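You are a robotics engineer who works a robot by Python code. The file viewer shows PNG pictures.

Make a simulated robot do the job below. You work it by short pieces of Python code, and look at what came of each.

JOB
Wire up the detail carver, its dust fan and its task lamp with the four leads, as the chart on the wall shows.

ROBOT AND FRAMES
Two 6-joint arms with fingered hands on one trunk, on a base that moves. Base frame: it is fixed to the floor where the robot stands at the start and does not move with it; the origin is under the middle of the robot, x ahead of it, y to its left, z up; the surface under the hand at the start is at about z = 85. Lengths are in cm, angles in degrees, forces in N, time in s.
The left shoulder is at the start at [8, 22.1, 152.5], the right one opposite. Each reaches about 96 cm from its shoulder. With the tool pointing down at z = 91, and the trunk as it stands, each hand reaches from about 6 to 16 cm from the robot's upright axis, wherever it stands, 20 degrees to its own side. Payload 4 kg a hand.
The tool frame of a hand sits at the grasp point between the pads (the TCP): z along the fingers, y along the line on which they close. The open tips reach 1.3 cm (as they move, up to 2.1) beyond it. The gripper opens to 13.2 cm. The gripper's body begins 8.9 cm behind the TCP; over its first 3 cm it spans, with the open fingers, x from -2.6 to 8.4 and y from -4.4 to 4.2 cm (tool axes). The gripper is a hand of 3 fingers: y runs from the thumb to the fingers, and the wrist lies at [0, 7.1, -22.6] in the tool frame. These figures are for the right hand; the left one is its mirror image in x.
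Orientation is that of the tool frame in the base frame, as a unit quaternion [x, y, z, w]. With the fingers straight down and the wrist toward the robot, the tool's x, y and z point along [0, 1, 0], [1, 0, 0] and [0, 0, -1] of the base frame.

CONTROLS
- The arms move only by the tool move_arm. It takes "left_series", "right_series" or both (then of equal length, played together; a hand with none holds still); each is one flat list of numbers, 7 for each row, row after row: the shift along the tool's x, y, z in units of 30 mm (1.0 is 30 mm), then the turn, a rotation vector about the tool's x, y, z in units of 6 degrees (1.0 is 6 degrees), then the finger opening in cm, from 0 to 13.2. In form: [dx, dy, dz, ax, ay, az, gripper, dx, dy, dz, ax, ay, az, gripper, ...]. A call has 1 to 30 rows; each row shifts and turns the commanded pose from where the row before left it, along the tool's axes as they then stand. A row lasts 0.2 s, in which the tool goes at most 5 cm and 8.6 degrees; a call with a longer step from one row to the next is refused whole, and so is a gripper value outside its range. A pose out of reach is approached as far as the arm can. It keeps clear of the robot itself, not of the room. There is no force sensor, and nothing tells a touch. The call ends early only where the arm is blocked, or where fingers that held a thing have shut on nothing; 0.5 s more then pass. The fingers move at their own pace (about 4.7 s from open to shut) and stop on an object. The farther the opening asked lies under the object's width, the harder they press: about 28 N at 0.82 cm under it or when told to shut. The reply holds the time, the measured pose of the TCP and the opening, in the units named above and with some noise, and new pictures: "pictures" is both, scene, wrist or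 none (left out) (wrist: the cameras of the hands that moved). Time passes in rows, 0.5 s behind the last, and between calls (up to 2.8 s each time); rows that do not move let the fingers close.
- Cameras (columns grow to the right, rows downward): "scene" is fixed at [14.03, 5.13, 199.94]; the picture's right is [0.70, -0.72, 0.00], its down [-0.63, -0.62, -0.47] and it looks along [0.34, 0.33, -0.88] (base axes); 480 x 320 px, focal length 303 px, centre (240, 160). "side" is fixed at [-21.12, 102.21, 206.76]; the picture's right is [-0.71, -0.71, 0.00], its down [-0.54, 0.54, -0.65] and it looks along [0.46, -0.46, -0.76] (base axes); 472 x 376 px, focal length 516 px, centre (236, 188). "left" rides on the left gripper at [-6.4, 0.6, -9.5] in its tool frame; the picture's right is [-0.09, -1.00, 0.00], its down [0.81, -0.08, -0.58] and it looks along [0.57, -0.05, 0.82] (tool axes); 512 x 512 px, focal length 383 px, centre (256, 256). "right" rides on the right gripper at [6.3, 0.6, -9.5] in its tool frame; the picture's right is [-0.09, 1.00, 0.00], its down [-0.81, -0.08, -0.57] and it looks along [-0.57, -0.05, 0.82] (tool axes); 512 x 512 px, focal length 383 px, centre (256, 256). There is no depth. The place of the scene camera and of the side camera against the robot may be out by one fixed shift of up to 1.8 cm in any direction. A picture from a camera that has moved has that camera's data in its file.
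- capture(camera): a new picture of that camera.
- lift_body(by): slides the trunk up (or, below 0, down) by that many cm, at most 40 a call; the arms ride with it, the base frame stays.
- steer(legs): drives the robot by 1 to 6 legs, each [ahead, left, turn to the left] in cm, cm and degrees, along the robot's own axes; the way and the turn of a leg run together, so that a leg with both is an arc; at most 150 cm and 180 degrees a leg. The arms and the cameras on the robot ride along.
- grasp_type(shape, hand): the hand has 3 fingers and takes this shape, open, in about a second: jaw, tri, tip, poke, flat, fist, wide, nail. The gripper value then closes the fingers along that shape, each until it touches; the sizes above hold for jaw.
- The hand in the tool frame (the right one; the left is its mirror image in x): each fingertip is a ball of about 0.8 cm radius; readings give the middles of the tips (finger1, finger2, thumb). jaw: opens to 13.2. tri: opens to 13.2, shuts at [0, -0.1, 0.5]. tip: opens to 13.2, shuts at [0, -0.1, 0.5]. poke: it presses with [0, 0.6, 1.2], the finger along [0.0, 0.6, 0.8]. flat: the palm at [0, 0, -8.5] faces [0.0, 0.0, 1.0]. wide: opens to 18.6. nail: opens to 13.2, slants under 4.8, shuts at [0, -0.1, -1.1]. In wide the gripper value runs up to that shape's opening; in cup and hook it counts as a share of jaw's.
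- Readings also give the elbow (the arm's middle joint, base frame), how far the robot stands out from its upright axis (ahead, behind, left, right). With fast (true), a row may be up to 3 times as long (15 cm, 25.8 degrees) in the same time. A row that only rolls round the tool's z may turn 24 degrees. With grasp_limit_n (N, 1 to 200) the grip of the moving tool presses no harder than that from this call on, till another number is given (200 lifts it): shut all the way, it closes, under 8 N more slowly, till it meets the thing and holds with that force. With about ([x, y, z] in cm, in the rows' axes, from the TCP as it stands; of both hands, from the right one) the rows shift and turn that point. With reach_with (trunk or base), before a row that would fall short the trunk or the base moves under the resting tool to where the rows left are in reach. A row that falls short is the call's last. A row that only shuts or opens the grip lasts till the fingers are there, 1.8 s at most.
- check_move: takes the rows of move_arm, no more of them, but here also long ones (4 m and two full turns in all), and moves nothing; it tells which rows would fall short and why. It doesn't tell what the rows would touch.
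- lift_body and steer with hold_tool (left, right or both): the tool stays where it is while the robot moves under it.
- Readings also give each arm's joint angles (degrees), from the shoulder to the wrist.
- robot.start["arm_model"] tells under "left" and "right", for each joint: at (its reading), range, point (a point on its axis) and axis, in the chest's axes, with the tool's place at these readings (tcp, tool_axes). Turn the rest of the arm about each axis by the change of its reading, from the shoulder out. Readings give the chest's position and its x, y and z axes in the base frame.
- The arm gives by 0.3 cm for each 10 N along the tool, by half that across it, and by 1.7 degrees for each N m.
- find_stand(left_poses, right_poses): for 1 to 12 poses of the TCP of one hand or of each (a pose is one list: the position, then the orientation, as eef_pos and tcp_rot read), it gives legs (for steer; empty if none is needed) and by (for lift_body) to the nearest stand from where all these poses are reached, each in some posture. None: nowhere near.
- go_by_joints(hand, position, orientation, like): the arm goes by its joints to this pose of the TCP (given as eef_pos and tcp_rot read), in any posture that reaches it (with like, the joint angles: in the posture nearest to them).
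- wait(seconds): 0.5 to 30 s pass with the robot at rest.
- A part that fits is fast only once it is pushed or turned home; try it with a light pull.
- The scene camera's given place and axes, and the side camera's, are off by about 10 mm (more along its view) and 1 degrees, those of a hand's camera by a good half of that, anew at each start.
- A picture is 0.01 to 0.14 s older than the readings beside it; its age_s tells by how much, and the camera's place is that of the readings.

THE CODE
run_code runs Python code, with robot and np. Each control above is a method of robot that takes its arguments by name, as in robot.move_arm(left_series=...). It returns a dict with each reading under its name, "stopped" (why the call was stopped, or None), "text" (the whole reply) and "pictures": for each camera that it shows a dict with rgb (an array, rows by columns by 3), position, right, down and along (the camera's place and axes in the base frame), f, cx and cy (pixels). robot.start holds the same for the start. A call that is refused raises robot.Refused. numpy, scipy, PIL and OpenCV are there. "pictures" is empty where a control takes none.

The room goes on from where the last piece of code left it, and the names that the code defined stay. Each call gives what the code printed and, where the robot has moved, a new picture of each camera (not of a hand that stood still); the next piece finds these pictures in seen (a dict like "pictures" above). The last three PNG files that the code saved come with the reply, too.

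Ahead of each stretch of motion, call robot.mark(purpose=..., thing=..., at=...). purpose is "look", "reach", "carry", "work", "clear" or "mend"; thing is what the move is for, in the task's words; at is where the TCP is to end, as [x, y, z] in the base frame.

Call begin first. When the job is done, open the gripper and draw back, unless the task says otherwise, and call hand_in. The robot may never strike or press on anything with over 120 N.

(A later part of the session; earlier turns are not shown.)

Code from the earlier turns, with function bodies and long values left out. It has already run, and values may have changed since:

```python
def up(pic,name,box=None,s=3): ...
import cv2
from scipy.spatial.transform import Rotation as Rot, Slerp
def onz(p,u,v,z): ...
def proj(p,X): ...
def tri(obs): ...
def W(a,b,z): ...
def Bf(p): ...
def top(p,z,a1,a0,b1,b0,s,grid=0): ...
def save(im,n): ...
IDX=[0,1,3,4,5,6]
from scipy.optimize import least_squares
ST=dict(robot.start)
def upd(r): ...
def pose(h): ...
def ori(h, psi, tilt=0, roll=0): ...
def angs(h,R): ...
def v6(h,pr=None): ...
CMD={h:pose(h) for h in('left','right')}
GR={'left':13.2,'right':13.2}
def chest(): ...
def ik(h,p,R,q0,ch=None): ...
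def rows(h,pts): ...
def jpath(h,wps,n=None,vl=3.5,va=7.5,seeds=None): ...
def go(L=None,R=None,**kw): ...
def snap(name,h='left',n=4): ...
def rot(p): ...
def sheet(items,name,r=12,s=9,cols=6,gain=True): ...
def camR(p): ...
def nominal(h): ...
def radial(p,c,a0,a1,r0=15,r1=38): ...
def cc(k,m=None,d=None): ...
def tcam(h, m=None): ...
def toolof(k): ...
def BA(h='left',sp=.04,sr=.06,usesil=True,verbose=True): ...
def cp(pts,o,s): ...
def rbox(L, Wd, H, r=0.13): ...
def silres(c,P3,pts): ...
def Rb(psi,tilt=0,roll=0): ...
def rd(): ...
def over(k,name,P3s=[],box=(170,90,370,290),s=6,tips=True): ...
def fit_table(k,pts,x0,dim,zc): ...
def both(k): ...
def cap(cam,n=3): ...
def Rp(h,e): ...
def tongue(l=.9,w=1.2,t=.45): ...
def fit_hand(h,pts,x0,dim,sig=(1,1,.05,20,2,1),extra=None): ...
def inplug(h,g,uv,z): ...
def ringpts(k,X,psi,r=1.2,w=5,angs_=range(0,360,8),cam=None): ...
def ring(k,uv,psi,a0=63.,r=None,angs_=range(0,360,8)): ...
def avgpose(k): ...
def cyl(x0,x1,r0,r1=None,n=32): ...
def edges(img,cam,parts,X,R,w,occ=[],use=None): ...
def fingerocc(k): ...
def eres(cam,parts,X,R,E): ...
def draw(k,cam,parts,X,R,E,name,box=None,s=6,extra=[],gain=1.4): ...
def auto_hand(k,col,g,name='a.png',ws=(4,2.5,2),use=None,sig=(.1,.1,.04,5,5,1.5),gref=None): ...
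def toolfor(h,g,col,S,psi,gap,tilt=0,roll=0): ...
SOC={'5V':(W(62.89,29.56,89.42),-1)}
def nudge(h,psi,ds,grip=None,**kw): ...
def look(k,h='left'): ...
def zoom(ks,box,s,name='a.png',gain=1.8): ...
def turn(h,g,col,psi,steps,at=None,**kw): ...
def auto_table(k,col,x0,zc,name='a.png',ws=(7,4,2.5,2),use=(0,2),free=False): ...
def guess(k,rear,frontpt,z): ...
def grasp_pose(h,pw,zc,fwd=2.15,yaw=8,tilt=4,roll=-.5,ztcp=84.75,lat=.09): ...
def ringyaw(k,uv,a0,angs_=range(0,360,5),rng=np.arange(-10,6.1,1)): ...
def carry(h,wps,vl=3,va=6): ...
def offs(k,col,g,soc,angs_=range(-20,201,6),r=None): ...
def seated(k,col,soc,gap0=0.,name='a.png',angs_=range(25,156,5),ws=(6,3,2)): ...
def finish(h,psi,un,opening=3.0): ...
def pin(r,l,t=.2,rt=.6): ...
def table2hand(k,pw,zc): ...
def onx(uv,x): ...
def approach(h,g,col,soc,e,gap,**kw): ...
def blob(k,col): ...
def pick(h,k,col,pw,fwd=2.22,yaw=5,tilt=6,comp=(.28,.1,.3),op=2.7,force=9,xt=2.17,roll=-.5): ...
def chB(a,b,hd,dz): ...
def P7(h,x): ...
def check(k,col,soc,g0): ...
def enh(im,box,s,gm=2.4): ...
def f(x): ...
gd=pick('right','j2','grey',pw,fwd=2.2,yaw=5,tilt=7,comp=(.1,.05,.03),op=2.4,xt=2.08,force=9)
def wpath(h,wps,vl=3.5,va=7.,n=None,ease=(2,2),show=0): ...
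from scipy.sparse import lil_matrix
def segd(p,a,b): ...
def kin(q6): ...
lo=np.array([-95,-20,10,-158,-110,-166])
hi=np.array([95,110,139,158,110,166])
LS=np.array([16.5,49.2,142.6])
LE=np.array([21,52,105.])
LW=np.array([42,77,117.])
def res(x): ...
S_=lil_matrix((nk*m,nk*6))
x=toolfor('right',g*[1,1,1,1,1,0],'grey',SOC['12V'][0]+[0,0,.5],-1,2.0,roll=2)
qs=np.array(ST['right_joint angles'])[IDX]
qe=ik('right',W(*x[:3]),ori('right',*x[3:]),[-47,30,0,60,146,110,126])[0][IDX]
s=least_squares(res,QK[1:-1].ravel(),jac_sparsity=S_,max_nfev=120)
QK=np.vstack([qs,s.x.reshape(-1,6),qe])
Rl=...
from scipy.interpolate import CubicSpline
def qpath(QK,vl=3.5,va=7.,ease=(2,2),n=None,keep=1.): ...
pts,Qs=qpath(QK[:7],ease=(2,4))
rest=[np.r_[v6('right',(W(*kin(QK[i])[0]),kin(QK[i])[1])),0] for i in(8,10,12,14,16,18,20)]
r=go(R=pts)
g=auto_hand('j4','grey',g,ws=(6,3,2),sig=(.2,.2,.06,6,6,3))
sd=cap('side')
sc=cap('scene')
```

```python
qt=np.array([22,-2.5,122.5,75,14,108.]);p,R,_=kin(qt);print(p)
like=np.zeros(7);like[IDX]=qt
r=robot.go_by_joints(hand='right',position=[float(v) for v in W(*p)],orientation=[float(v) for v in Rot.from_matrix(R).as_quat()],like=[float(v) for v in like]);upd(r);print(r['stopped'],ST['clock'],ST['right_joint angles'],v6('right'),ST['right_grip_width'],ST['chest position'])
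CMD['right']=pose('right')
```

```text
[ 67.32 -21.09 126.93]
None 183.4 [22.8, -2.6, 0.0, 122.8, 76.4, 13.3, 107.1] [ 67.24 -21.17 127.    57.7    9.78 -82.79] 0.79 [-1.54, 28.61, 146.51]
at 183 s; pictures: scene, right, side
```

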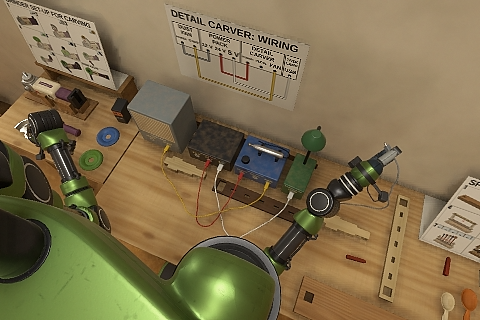

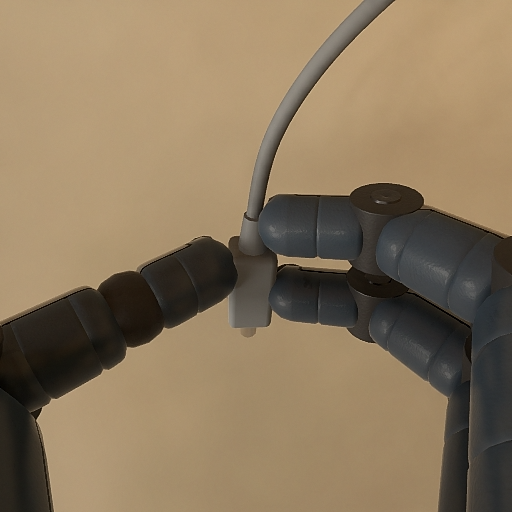

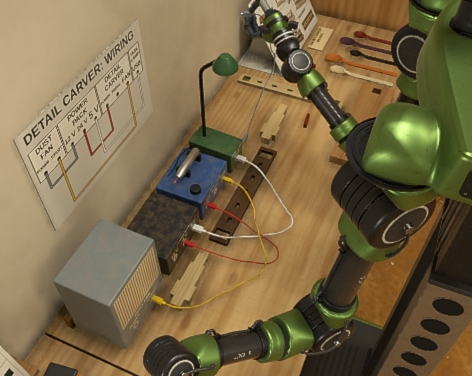

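```python
CP,CA=chest()
pts,Qs=qpath(np.vstack([np.array(ST['right_joint angles'])[IDX],QK[5:7]]),vl=2.5,ease=(2,3));print(len(pts))
r=go(R=pts);look('j5','right');print(ST['clock'])
sd=cap('side',1);sc=cap('scene',1);up(sd,'b.png',(130,0,380,220),4);up(sc,'c.png',(250,60,480,280),4)
```

```text
9
right cmd [ 64.04 -16.4  141.97  45.76  20.46 -96.83] meas [ 64.15 -16.48 141.93  45.94  20.31 -97.29] grip 0.79 q [  6.6   7.1 130.9  74.1  39.6  91.2] 
  tips [[1.13, 1.09, -1.06], [-1.2, 1.02, -0.99], [0.0, -1.35, -1.31]]
j5 avg [ 64.11 -16.46 141.91  45.95  20.24 -97.29] minus cmd [ 0.07 -0.06 -0.07  0.19 -0.21 -0.46]
186.0
at 186 s; pictures: scene, right, side, b.png, c.png
```

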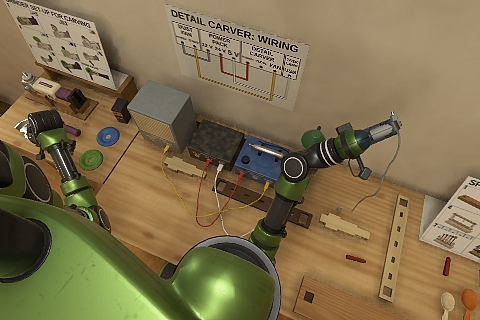

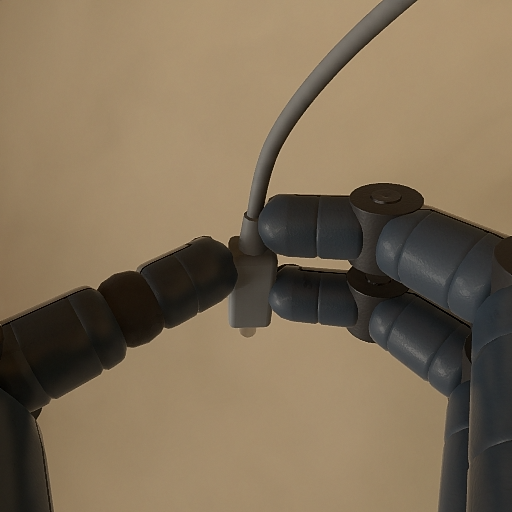

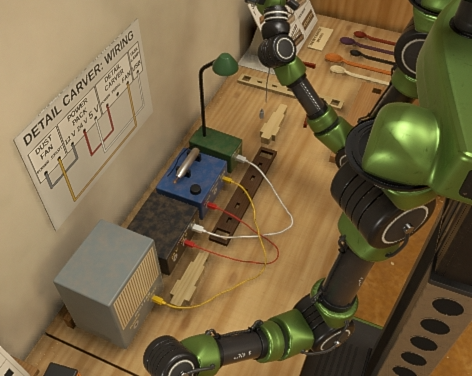

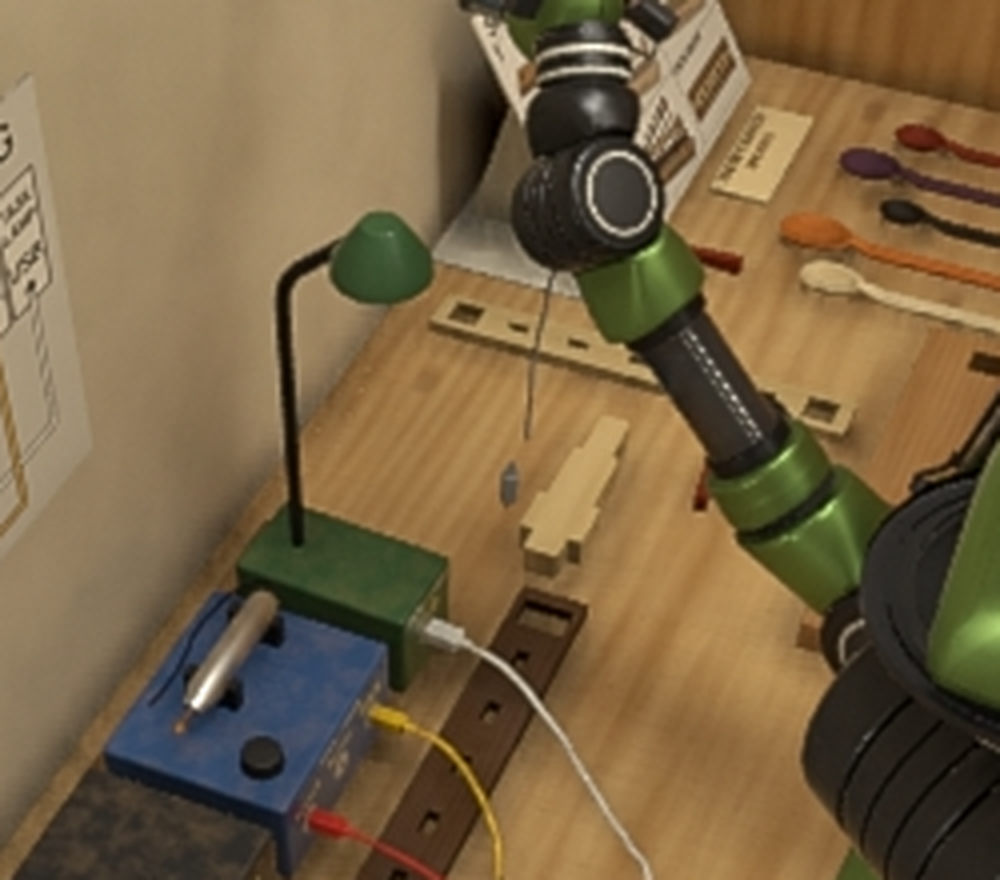

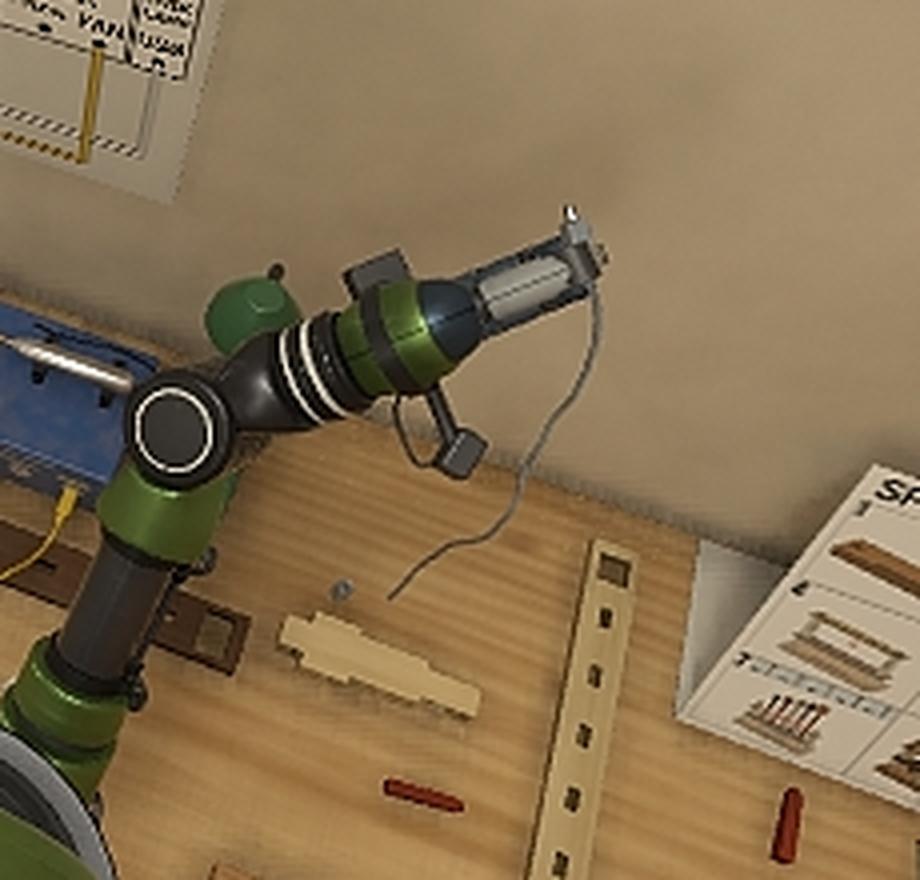

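```python
ims=[];ims2=[]
for i in range(5):
    r1=robot.capture(camera='scene');r2=robot.capture(camera='side');sc=r1['pictures']['scene'];sd=r2['pictures']['side'];print(r1.get('clock'),sc.get('age_s'),sd.get('age_s'))
    ims.append(enh(sc['rgb'],(310,150,400,240),4,1.1));ims2.append(enh(sd['rgb'],(220,60,310,150),4,1.1))
save(np.vstack([np.hstack(ims),np.hstack(ims2)]),'a.png')
```

```text
None 0.088 0.081
None 0.075 0.101
None 0.096 0.078
None 0.096 0.089
None 0.083 0.099
at 190 s; pictures: a.png
```

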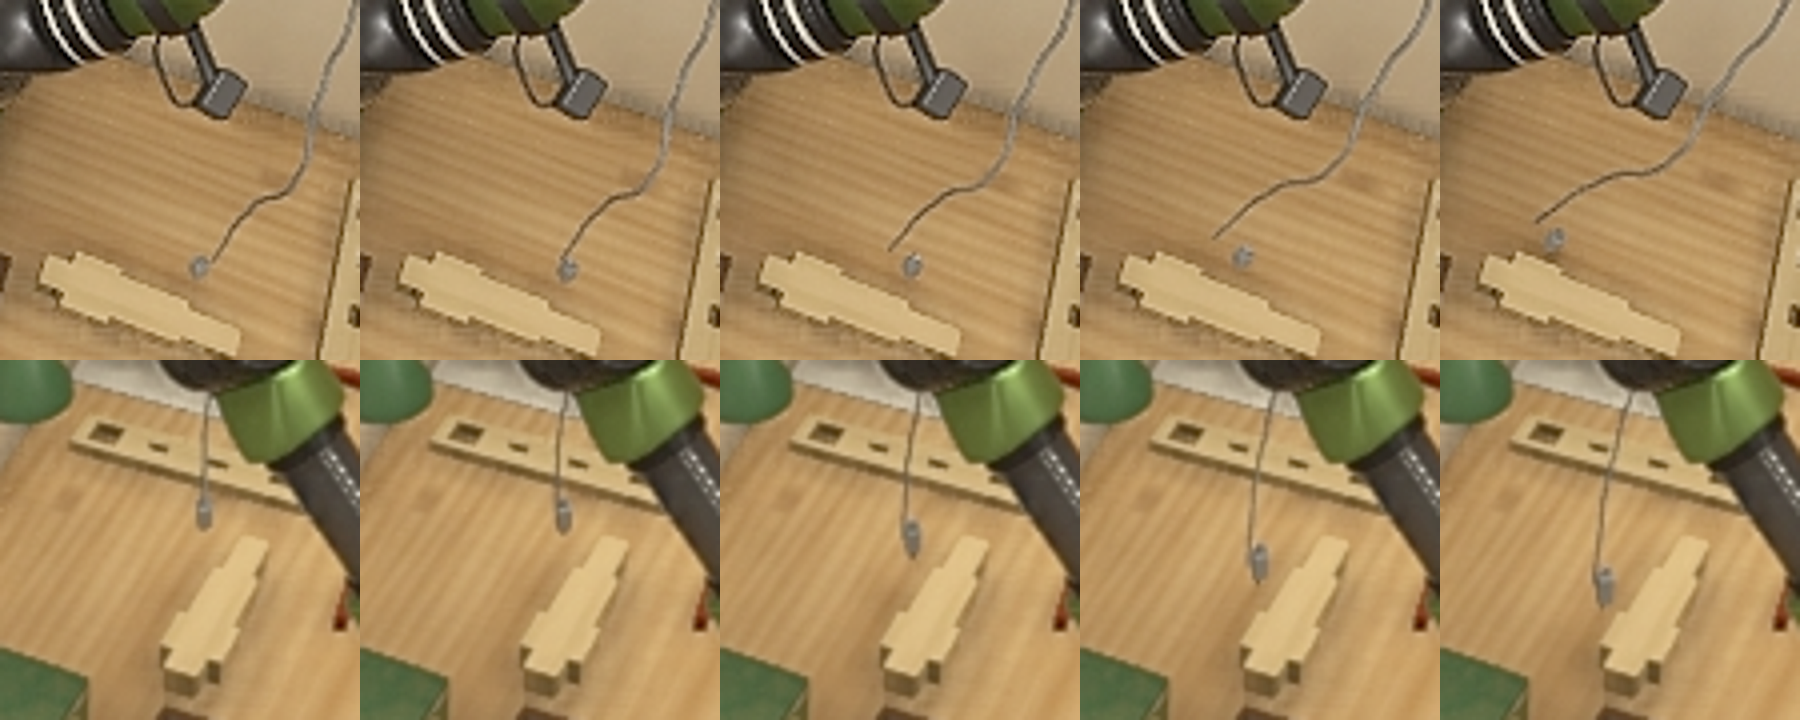

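```python
def tri2(a,b):
    X,r_=tri([(sc,*a),(sd,*b)]);return Bf(X),r_
print(tri2((360,216.8),(271.3,98.5)),tri2((338.7,210),(261.3,116.5)),tri2((335.5,207.6),(257.5,121.5)))
# reference: the white USB plug's middle, known at about (60.9,-0.25,89.35)
print(tri2((290.5,196),(241,158.5)))
g=auto_hand('j5','grey',g,None,ws=(6,3,2),sig=(.2,.2,.06,6,6,3))
```

```text
(array([ 62.16, -27.94,  92.53]), [[-0.6, 1.4], [-1.3, -1.0]]) (array([ 62.79, -20.58,  90.16]), [[-0.5, 1.2], [-1.2, -0.9]]) (array([ 63.8 , -19.49,  88.58]), [[-0.7, 1.6], [-1.6, -1.2]])
(array([62.28, -2.1 , 87.69]), [[-0.5, 1.1], [-1.2, -0.9]])
inhand [-2.13 -0.35 -0.75 -8.4  -6.25 -4.87] tip [-3.05 -0.49 -0.65] n 96 med 0.21
at 190 s; pictures: none, as the robot has not moved
```

```python
def hang(p,R): d=Bf(R[:,0]);return p+5.5*np.r_[d[:2],0]
HP=np.array([(60,-20,142),(54.5,-14,144),(52,-4,144),(51,8,144),(50,20,144),(49,32,143.5),(48,43,143),(47.5,53,141),(47,59,135.5),(43,58.5,126),(39,56,117),(38,51,109),(41,46,101),(47,42,94),(52.6,40,89)],float)
qs=np.array(ST['right_joint angles'])[IDX]
x=toolfor('right',g*[1,1,1,1,1,0],'grey',SOC['12V'][0]+[0,0,.5],-1,2.0,roll=2);qe=ik('right',W(*x[:3]),ori('right',*x[3:]),[-47,30,0,60,146,110,126])[0][IDX]
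lo[4]=15;hi[2]=141
def res(x):
    Qk=np.vstack([qs,x.reshape(-1,6),qe]);K=[kin(q) for q in Qk];r=[]
    for i in range(1,len(Qk)-1):
        p,R,P_=K[i];gv=R.T@[0,0,-1];w=P_[5]
        r+=[(hang(p,R)-HP[i])*[2,1,3],np.maximum(Qk[i]-hi,0)*2,np.maximum(lo-Qk[i],0)*2,[max(-.1-gv[2],0)*30,max(-gv[0],0)*30,max(-.2-gv[1],0)*30,max(20-segd(w,LS,LE),0)*2,max(17-segd(w,LE,LW),0)*2,max(31-w[0],0)*2,max(16-segd(np.array([67,-2,121.]),w,p),0)*2],
            np.degrees(Rot.from_matrix(K[i-1][1].T@R).as_rotvec())*.15,np.degrees(Rot.from_matrix(R.T@K[i+1][1]).as_rotvec())*.15,(Qk[i+1]-2*Qk[i]+Qk[i-1])*.08,(Qk[i]-Qk[i-1])*.02]
    return np.concatenate(r)
nk=len(HP)-2;m=len(res(QK[7:-1].ravel()))//nk;S_=lil_matrix((nk*m,nk*6))
for i in range(nk):S_[i*m:(i+1)*m,max(0,i-1)*6:min(nk,i+2)*6]=1
s=least_squares(res,QK[7:-1].ravel(),jac_sparsity=S_,max_nfev=250);print(s.cost)
QK2=np.vstack([qs,s.x.reshape(-1,6),qe]);Rl=None
for q in QK2:
    p,R,P_=kin(q);print(p.round(0),hang(p,R)[:2].round(0),np.round(angs('right',R)),'q',q.round(0),'elb',P_[3].round(0),'wr',P_[5].round(0),'g',(R.T@[0,0,-1]).round(1),'' if Rl is None else round(np.degrees(Rot.from_matrix(Rl.T@R).magnitude())));Rl=R
rest=[np.r_[v6('right',(W(*kin(q)[0]),kin(q)[1])),0] for q in QK2[1:]]
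print(robot.check_move(right_series=rows('right',rest)[0])['text'][:600])
```

```text
189.25616106372618
[ 63. -17. 142.] [ 60. -20.] [ 46.  20. -97.] q [  7.   7. 131.  74.  40.  91.] elb [ 25.   4. 110.] wr [ 50.   1. 133.] g [ 0.3  0.9 -0.1] 
[ 58. -10. 144.] [ 55. -14.] [ 44.  24. -97.] q [ -7.   4. 140.  71.  49.  82.] elb [ 23.   6. 109.] wr [ 46.   8. 135.] g [ 0.4  0.9 -0.1] 4
[ 56.   0. 144.] [52. -3.] [ 48.  24. -97.] q [-27.   3. 141.  61.  58.  76.] elb [ 22.   7. 109.] wr [ 42.  18. 135.] g [ 0.4  0.9 -0.1] 4
[ 53.  13. 144.] [51.  9.] [ 63.  21. -97.] q [-48.   3. 141.  57.  60.  72.] elb [ 20.   9. 109.] wr [ 36.  26. 135.] g [ 0.4  0.9 -0.1] 15
[ 51.  25. 144.] [51. 20.] [ 85.  17. -99.] q [-62.   2. 141.  61.  52.  74.] elb [ 19.   9. 109.] wr [ 30.  30. 134.] g [ 0.3  0.9 -0.1] 23
[ 49.  38. 144.] [51. 33.] [116.  12. -99.] q [-64.  -0. 141.  76.  33.  82.] elb [ 18.   8. 109.] wr [ 29.  30. 133.] g [ 0.2  1.  -0.2] 31
[ 45.  46. 143.] [49. 43.] [145.  19. -97.] q [-63.   2. 140. 103.  20.  83.] elb [ 19.   9. 109.] wr [ 30.  31. 134.] g [ 0.3  0.9 -0.1] 30
[ 43.  54. 141.] [48. 53.] [159.  33. -93.] q [-65.   8. 132. 126.  23.  80.] elb [ 21.  13. 110.] wr [ 31.  35. 134.] g [ 0.6  0.8 -0. ] 22
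[ 44.  59. 135.] [47. 58.] [165.  51. -85.] q [-63.  11. 125. 145.  28.  82.] elb [ 22.  14. 110.] wr [ 34.  38. 132.] g [0.8 0.6 0.1] 21
[ 41.  59. 126.] [43. 58.] [153.  67. -66.] q [-63.   4. 123. 153.  34.  89.] elb [ 19.  10. 109.] wr [ 33.  37. 127.] g [0.9 0.4 0.2] 20
[ 39.  57. 117.] [39. 55.] [104.  73. -16.] q [-65.  -3. 123. 154.  44.  98.] elb [ 18.   7. 109.] wr [ 31.  35. 123.] g [1.  0.1 0.3] 18
[ 39.  53. 109.] [38. 51.] [65. 60. 17.] q [-65.  -5. 121. 154.  59. 104.] elb [ 17.   5. 109.] wr [ 31.  35. 121.] g [ 0.9 -0.1  0.5] 19
[ 44.  49. 101.] [41. 46.] [50. 45. 17.] q [-63.  -3. 114. 148.  74. 110.] elb [ 18.   7. 109.] wr [ 33.  36. 118.] g [ 0.7 -0.2  0.7] 22
[51. 45. 94.] [47. 43.] [34. 29. 13.] q [-56.   8.  96. 145.  89. 115.] elb [ 22.  12. 110.] wr [ 41.  40. 115.] g [ 0.5 -0.2  0.9] 25
[58. 41. 89.] [53. 40.] [7. 6. 1.] q [-48.  31.  56. 146. 108. 128.] elb [ 32.  22. 117.] wr [ 55.  47. 111.] g [ 0.1 -0.   1. ] 39
every row is in reach
right fingertips at the last pose, as now bent (base frame): [[37.4, 59.6, 89.5], [39.5, 60.7, 89.6], [39.6, 58.0, 89.8]]
at 193 s; pictures: scene, side
```

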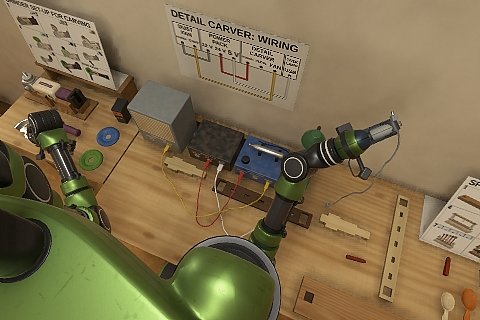

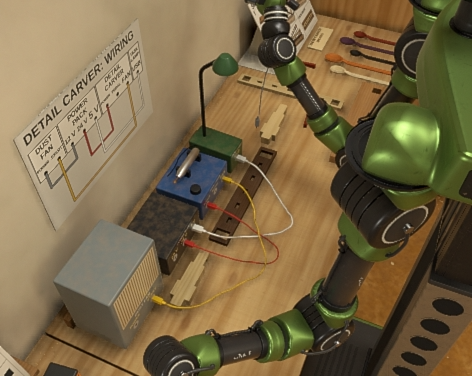

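```python
QA=QK2[:9].copy();QA[8]=.87*QK2[8]+.13*QK2[9]
pts,Qs=qpath(QA,vl=4.2,va=8,ease=(6,5),n=30);rr=np.array(rows('right',pts)[0]).reshape(-1,7);print((np.linalg.norm(rr[:,:3],axis=1)*3).round(1),(np.linalg.norm(rr[:,3:6],axis=1)*6).round(1))
assert np.linalg.norm(rr[:,3:6],axis=1).max()*6<8.55
r=go(R=pts);print(ST['clock'])
sd=cap('side',1);sc=cap('scene',1);up(sd,'b.png',(60,60,380,376),3);up(sc,'c.png',(40,20,300,280),4)
```

```text
[0.6 1.2 1.8 2.4 3.  3.5 4.1 4.1 4.1 4.1 4.1 4.1 4.1 3.8 3.4 3.3 3.1 2.9 2.7 2.5 2.4 2.5 2.8 3.1 3.  2.4 1.9 1.4 0.9 0.5] [0.3 0.7 1.  1.2 1.  0.5 1.6 2.9 4.2 5.1 6.  6.8 7.7 7.9 7.9 7.9 7.9 7.9 7.9 7.9 7.9 7.9 7.9 7.9 7.9 6.6 5.3 3.9 2.6 1.3]
right cmd [ 44.06  59.51 134.24 164.49  53.03 -84.12] meas [ 43.97  59.67 133.72 164.42  52.72 -83.7 ] grip 0.79 q [-63.1   9.4 124.2 144.9  27.6  83.9] 
  tips [[1.13, 1.09, -1.06], [-1.2, 1.02, -0.99], [0.0, -1.35, -1.31]]
201.9
at 202 s; pictures: scene, right, side, b.png, c.png
```

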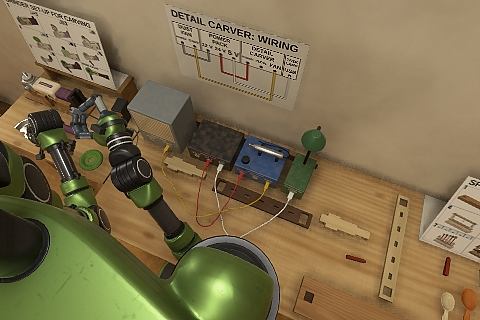

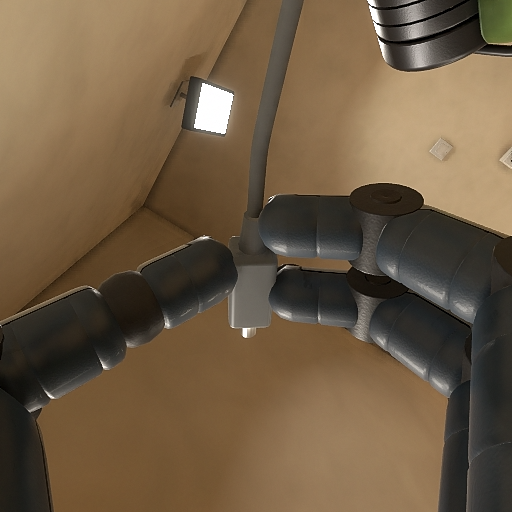

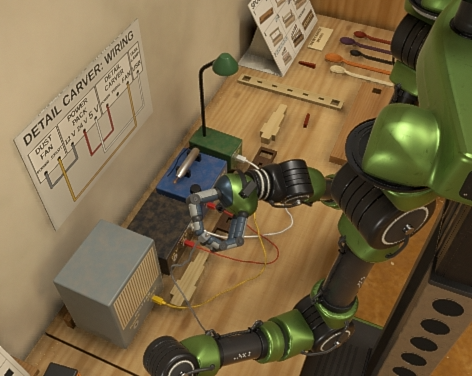

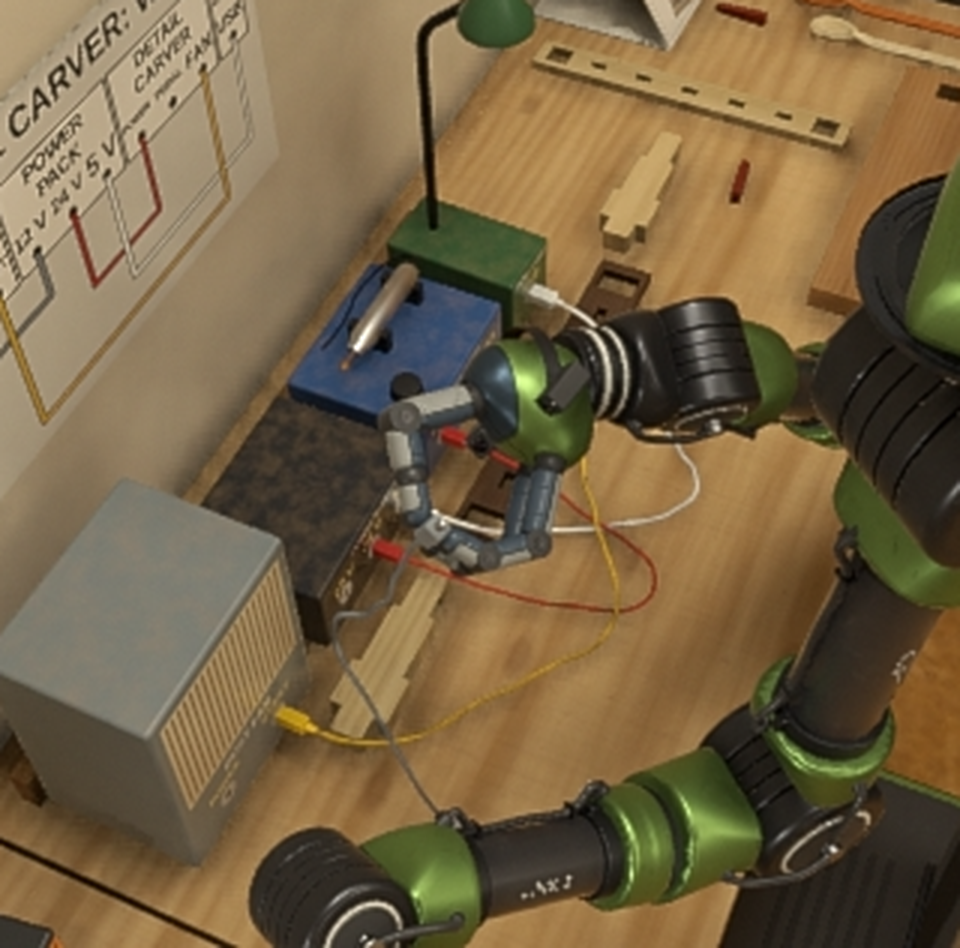

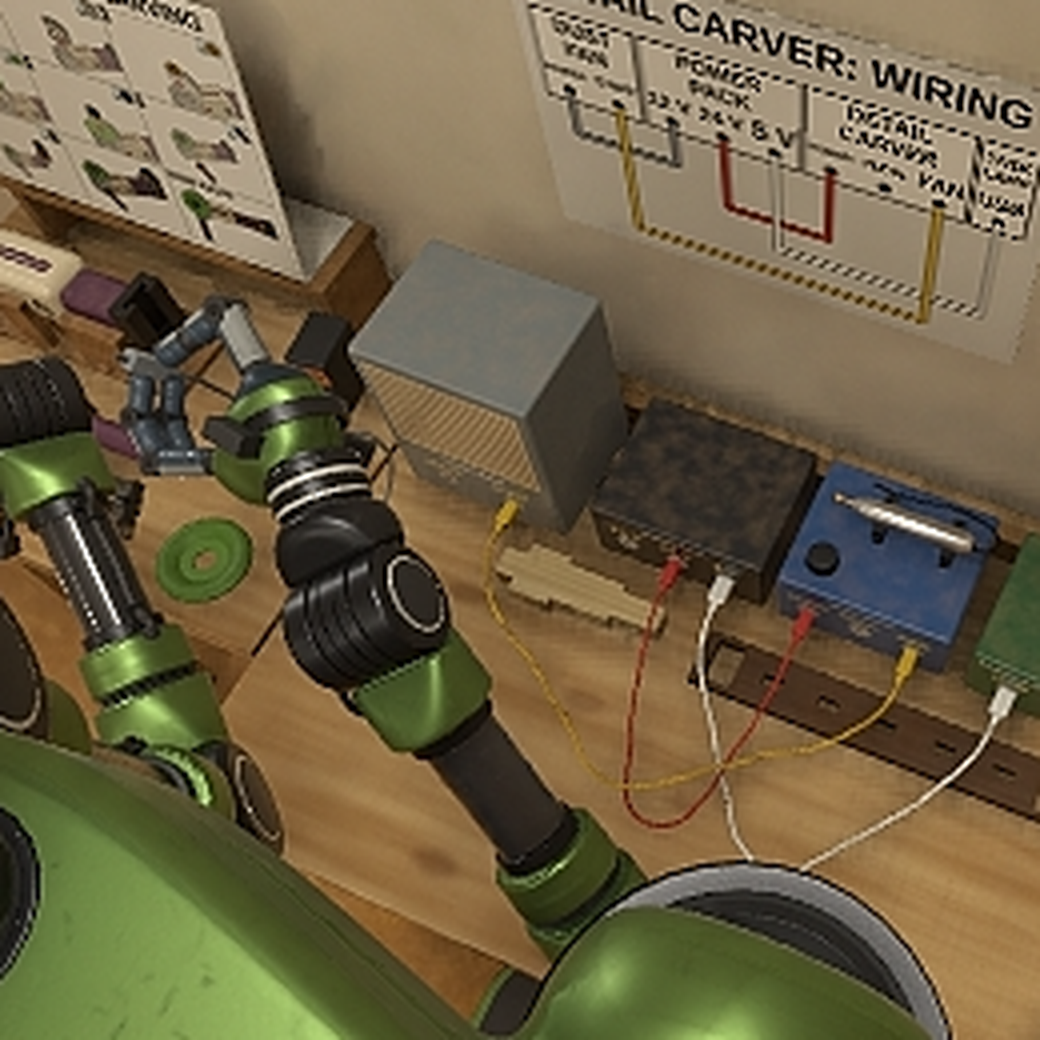

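```python
sd=cap('side',3);sc=cap('scene',3)
im=enh(sd['rgb'],(150,220,260,376),7,1.1)
for P3 in ([W(47,58,z) for z in(85,95,105,115,125)],[W(a,b,85.5) for a in(40,45,50,55) for b in(50,55,60,65)]):
    for p in P3:
        u=((proj(sd,p)-[150,220])*7).astype(int);cv2.drawMarker(im,tuple(int(v) for v in u),(0,255,255),0,6,1);cv2.putText(im,'%d,%d,%d'%tuple(Bf(p).round()),(int(u[0])+3,int(u[1])),0,.35,(0,255,255),1)
save(im,'a.png');print(Bf(onz(sd,210,334,86.5)))
```

```text
[45.89 54.91 86.5 ]
at 203 s; pictures: a.png
```

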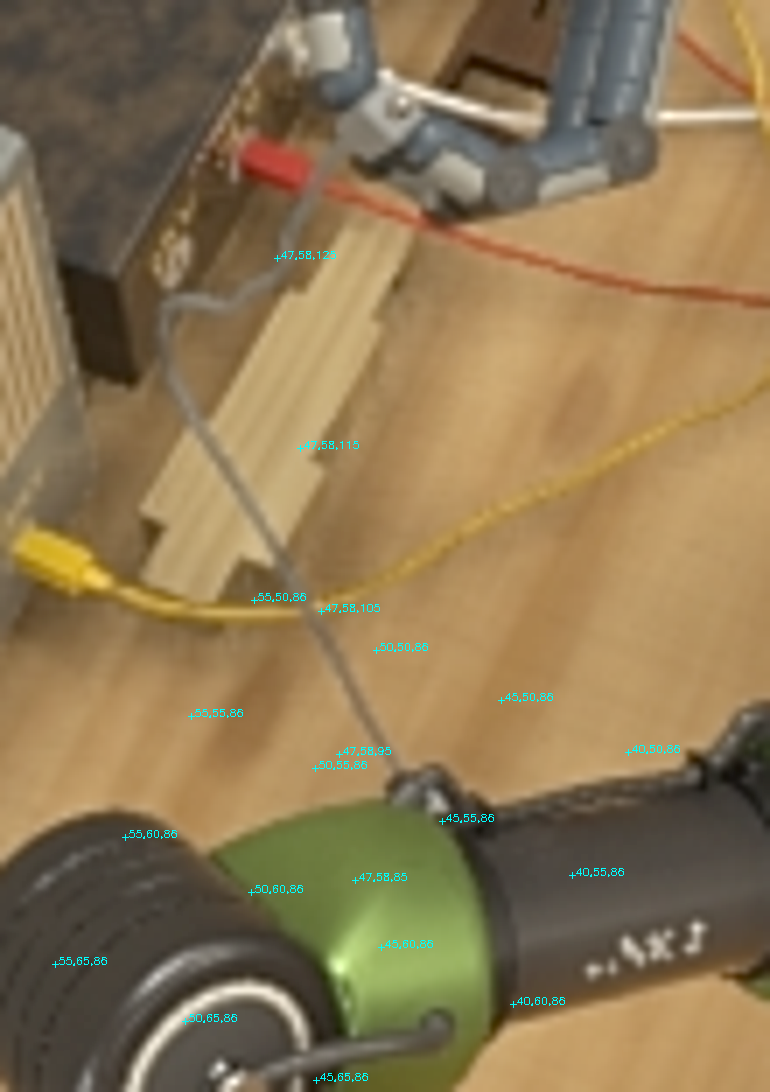

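```python
CP,CA=chest();look('j6','right');g=auto_hand('j6','grey',g,None,ws=(6,3,2),sig=(.2,.2,.06,6,6,3))
HP=np.array([(47,58.5,134),(45.5,51,132.5),(43.5,44,128.5),(42,39.5,121.5),(42,38,113),(44,38,104),(48,39,95.5),(52.6,40,89)],float)
qs=np.array(ST['right_joint angles'])[IDX]
x=toolfor('right',g*[1,1,1,1,1,0],'grey',SOC['12V'][0]+[0,0,.6],-1,2.1,roll=2);print(x);qe=ik('right',W(*x[:3]),ori('right',*x[3:]),[-47,30,0,60,146,110,126])[0][IDX]
X0=np.linspace(qs,qe,len(HP))[1:-1].ravel()
nk=len(HP)-2;m=len(res(X0))//nk;S_=lil_matrix((nk*m,nk*6))
for i in range(nk):S_[i*m:(i+1)*m,max(0,i-1)*6:min(nk,i+2)*6]=1
s=least_squares(res,X0,jac_sparsity=S_,max_nfev=250);print(s.cost)
QK3=np.vstack([qs,s.x.reshape(-1,6),qe])
pts,Qs=qpath(QK3,vl=3.2,va=7,ease=(2,3),keep=0.);print(len(pts));print(np.c_[pts[:,:6],Qs].round(0))
print(robot.check_move(right_series=rows('right',pts)[0])['text'][:600])
```

```text
j6 avg [ 43.94  59.69 133.69 164.32  52.72 -83.68] minus cmd [-0.12  0.18 -0.56 -0.17 -0.31  0.44]
inhand [-2.13 -0.36 -0.77 -8.65 -6.29 -5.84] tip [-3.06 -0.5  -0.67] n 92 med 0.23
[58.   40.74 88.94  7.48  6.52  1.04]
47.29599969365296
24
[[ 44.  59. 134. 162.  55. -82. -63.  10. 125. 145.  31.  84.]
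 [ 45.  58. 134. 155.  58. -77. -64.  10. 127. 145.  38.  84.]
 [ 45.  57. 134. 144.  61. -67. -64.  11. 130. 146.  48.  83.]
 [ 45.  55. 134. 130.  64. -55. -64.  12. 133. 146.  58.  83.]
 [ 45.  53. 133. 113.  65. -40. -64.  13. 136. 146.  67.  82.]
 [ 45.  51. 132.  97.  64. -25. -64.  13. 138. 146.  77.  82.]
 [ 45.  49. 130.  84.  61. -12. -63.  14. 140. 146.  85.  81.]
 [ 45.  47. 128.  73.  57.  -4. -62.  13. 141. 145.  92.  81.]
 [ 45.  45. 126.  65.  53.   2. -62.  11. 142. 144.  97.  83.]
 [ 45.  43. 123.  59.  49.   5. -62.   9. 142. 143. 100.  84.]
 [ 45.  42. 120.  53.  45.   8. -62.   7. 140. 141. 102.  87.]
 [ 45.  42. 117.  49.  41.   9. -61.   5. 137. 140. 104.  90.]
 [ 45.  41. 114.  45.  38.   9. -61.   4. 133. 139. 104.  94.]
 [ 46.  41. 111.  42.  34.   9. -61.   4. 128. 138. 105.  97.]
 [ 47.  41. 107.  38.  31.   9. -60.   4. 123. 138. 105. 100.]
 [ 48.  41. 104.  35.  28.   9. -59.   5. 117. 138. 106. 103.]
 [ 49.  41. 102.  32.  25.   8. -57.   7. 111. 139. 105. 107.]
 [ 51.  41.  99.  29.  23.   7. -56.  10. 103. 139. 105. 110.]
 [ 53.  41.  96.  25.  19.   6. -54.  13.  95. 140. 105. 113.]
 [ 54.  42.  93.  21.  16.   6. -53.  18.  85. 141. 106. 117.]
 [ 56.  42.  91.  15.  12.   4. -51.  23.  73. 143. 107. 121.]
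 [ 57.  41.  90.  11.   9.   3. -50.  27.  65. 144. 108. 125.]
 [ 58.  41.  89.   9.   7.   2. -49.  30.  60. 145. 108. 127.]
 [ 58.  41.  89.   7.   7.   1. -48.  31.  57. 146. 108. 128.]]
every row is in reach
right fingertips at the last pose, as now bent (base frame): [[37.3, 59.6, 89.5], [39.4, 60.7, 89.7], [39.5, 58.0, 89.8]]
at 203 s; pictures: scene, side
```

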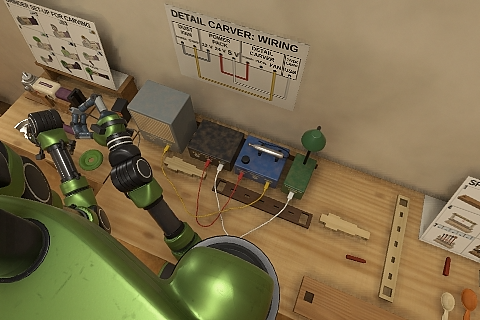

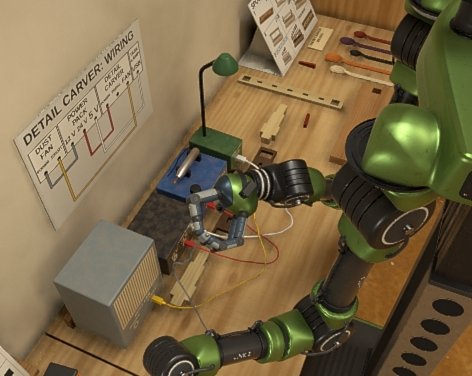

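```python
go(R=pts);look('j7','right')
g=auto_hand('j7','grey',g,ws=(6,3,2),sig=(.2,.2,.06,6,6,3))
print(proj(cc('j7'),SOC['12V'][0]))
sd=cap('side');sc=cap('scene');save(np.hstack([top(sc,85.5,70,18,75,20,14,10),top(sd,85.5,70,18,75,20,14,10)]),'b.png')
```

```text
right cmd [58.   40.74 88.94  7.48  6.52  1.04] meas [57.97 40.63 88.6   7.5   6.82  0.71] grip 0.78 q [-48.6  29.8  58.7 145.3 108.7 127.9] 
  tips [[1.13, 1.09, -1.06], [-1.2, 1.02, -0.99], [0.09, -1.22, -1.3]]
j7 avg [57.98 40.68 88.59  7.57  6.85  0.78] minus cmd [-0.02 -0.07 -0.35  0.09  0.33 -0.26]
inhand [-2.11 -0.35 -0.84 -8.52 -4.47 -6.49] tip [-3.04 -0.49 -0.77] n 92 med 0.3
[246.51 364.14]
at 208 s; pictures: scene, right, side, a.png, b.png
```

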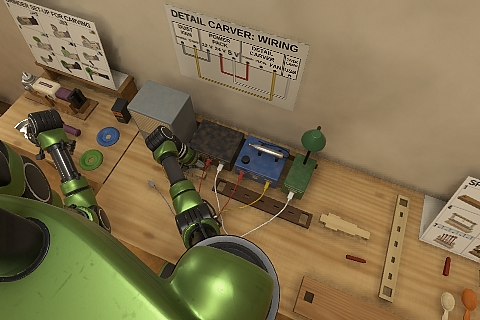

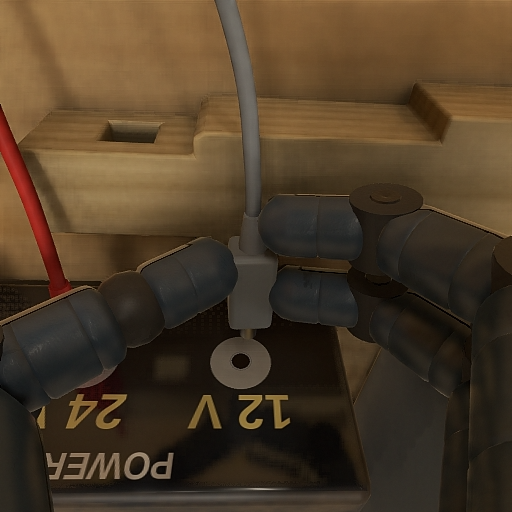

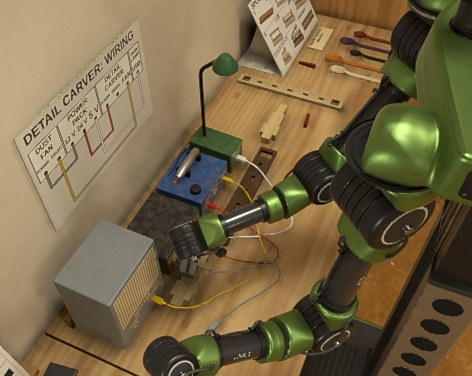

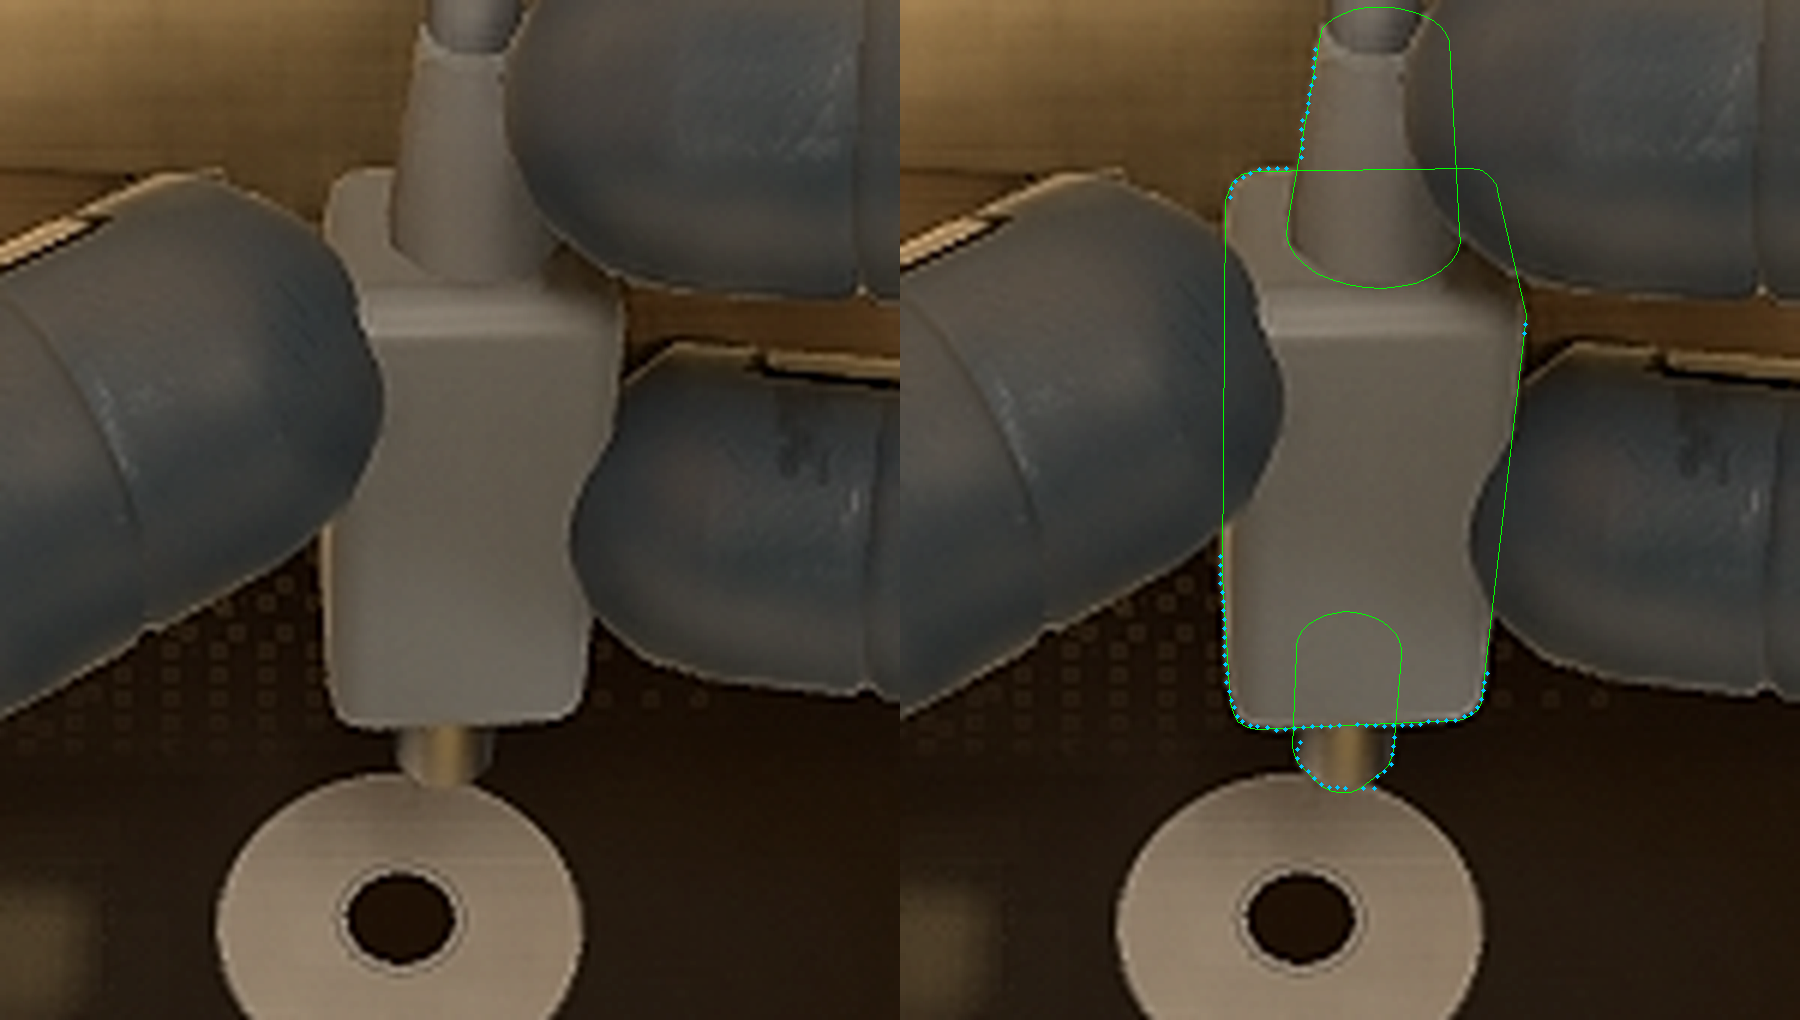

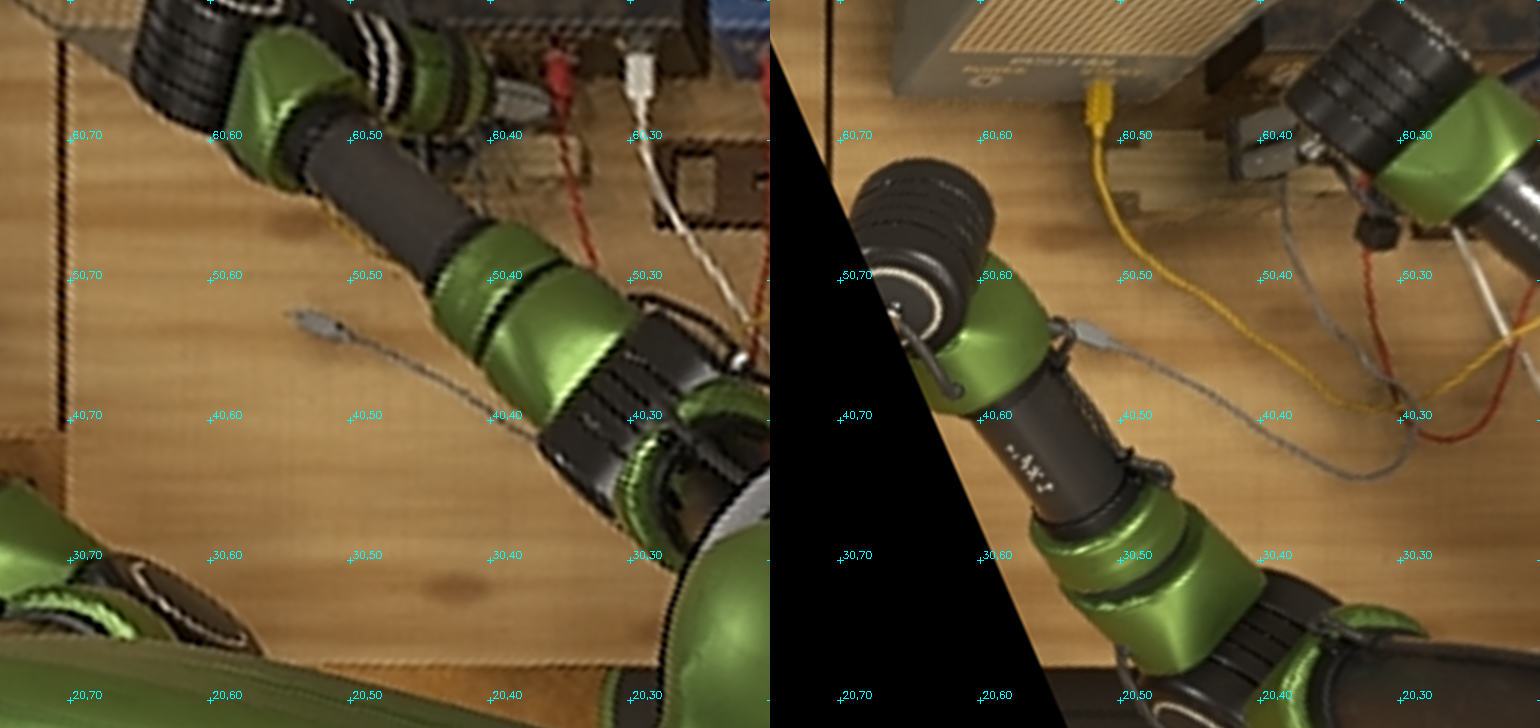

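```python
X,psi=ringyaw('j7',(241,361),63.1,range(-70,250,5))
e=offs('j7','grey',g,'12V',range(-60,250,5));print(e)
C_=tri2((171,124.6),(153.3,239.8))[0]+[-1.4,1.85,1.65];print('fan corner',C_,tri2((181,154),(163.3,290.5))[0]+[-1.4,1.85,1.65])
CP,CA=chest()
for tl_ in(4,5,6):
    q,_,P_=ik('right',W(61.2,40.6,88.3),ori('right',7.5,tl_,1),ST['right_joint angles']);w=P_[5];fa=w-P_[4];fl=P_[6]-w;fl/=np.linalg.norm(fl);ax=np.cross(fa,fl);ax/=np.linalg.norm(ax)
    def body(c,ax,l0,l1,r):
        u=np.cross(ax,[0,0,1]);u/=np.linalg.norm(u);v=np.cross(ax,u);return np.array([c+ax*t+r*(u*np.cos(a)+v*np.sin(a)) for t in np.linspace(l0,l1,12) for a in np.linspace(0,6.3,40)])
    d=lambda P:np.linalg.norm(np.maximum(np.c_[62.7-P[:,0],47.7-P[:,1],P[:,2]-108],0),axis=1).min()
    print(tl_,w.round(1),d(body(w,ax,-5,5,3.9)).round(2),d(body(w,fl,0,11,3.6)).round(2))
up(sd,'a.png',(120,190,240,330),8);up(sc,'b.png',(130,100,230,200),9)
```

```text
j7 yaw -1.0 [62.98 40.37 89.3 ] [18.49 17.62 20.6  23.1  19.17 17.83 16.53 12.18  7.26  3.69  4.21  8.89 14.54 18.61 20.82 20.55 24.11]
ring [62.98 40.37 89.3 ] 0.003 62 tip-socket by size [-2.05  0.17  0.41] by map [-2.11  0.17  0.45] ang [ 0.14  2.19 -4.71] chest [0.0011, 0.0021, 1.0]
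[-2.07  0.17  0.42  0.14  2.19 -4.71]
fan corner [ 62.12  49.32 109.26] [62.2  49.76 86.33]
4 [ 58.8  47.  110.9] 1.07 0.84
5 [ 58.4  47.  110.9] 1.37 1.17
6 [ 58.   46.9 110.8] 1.63 1.49
at 208 s; pictures: a.png, b.png
```

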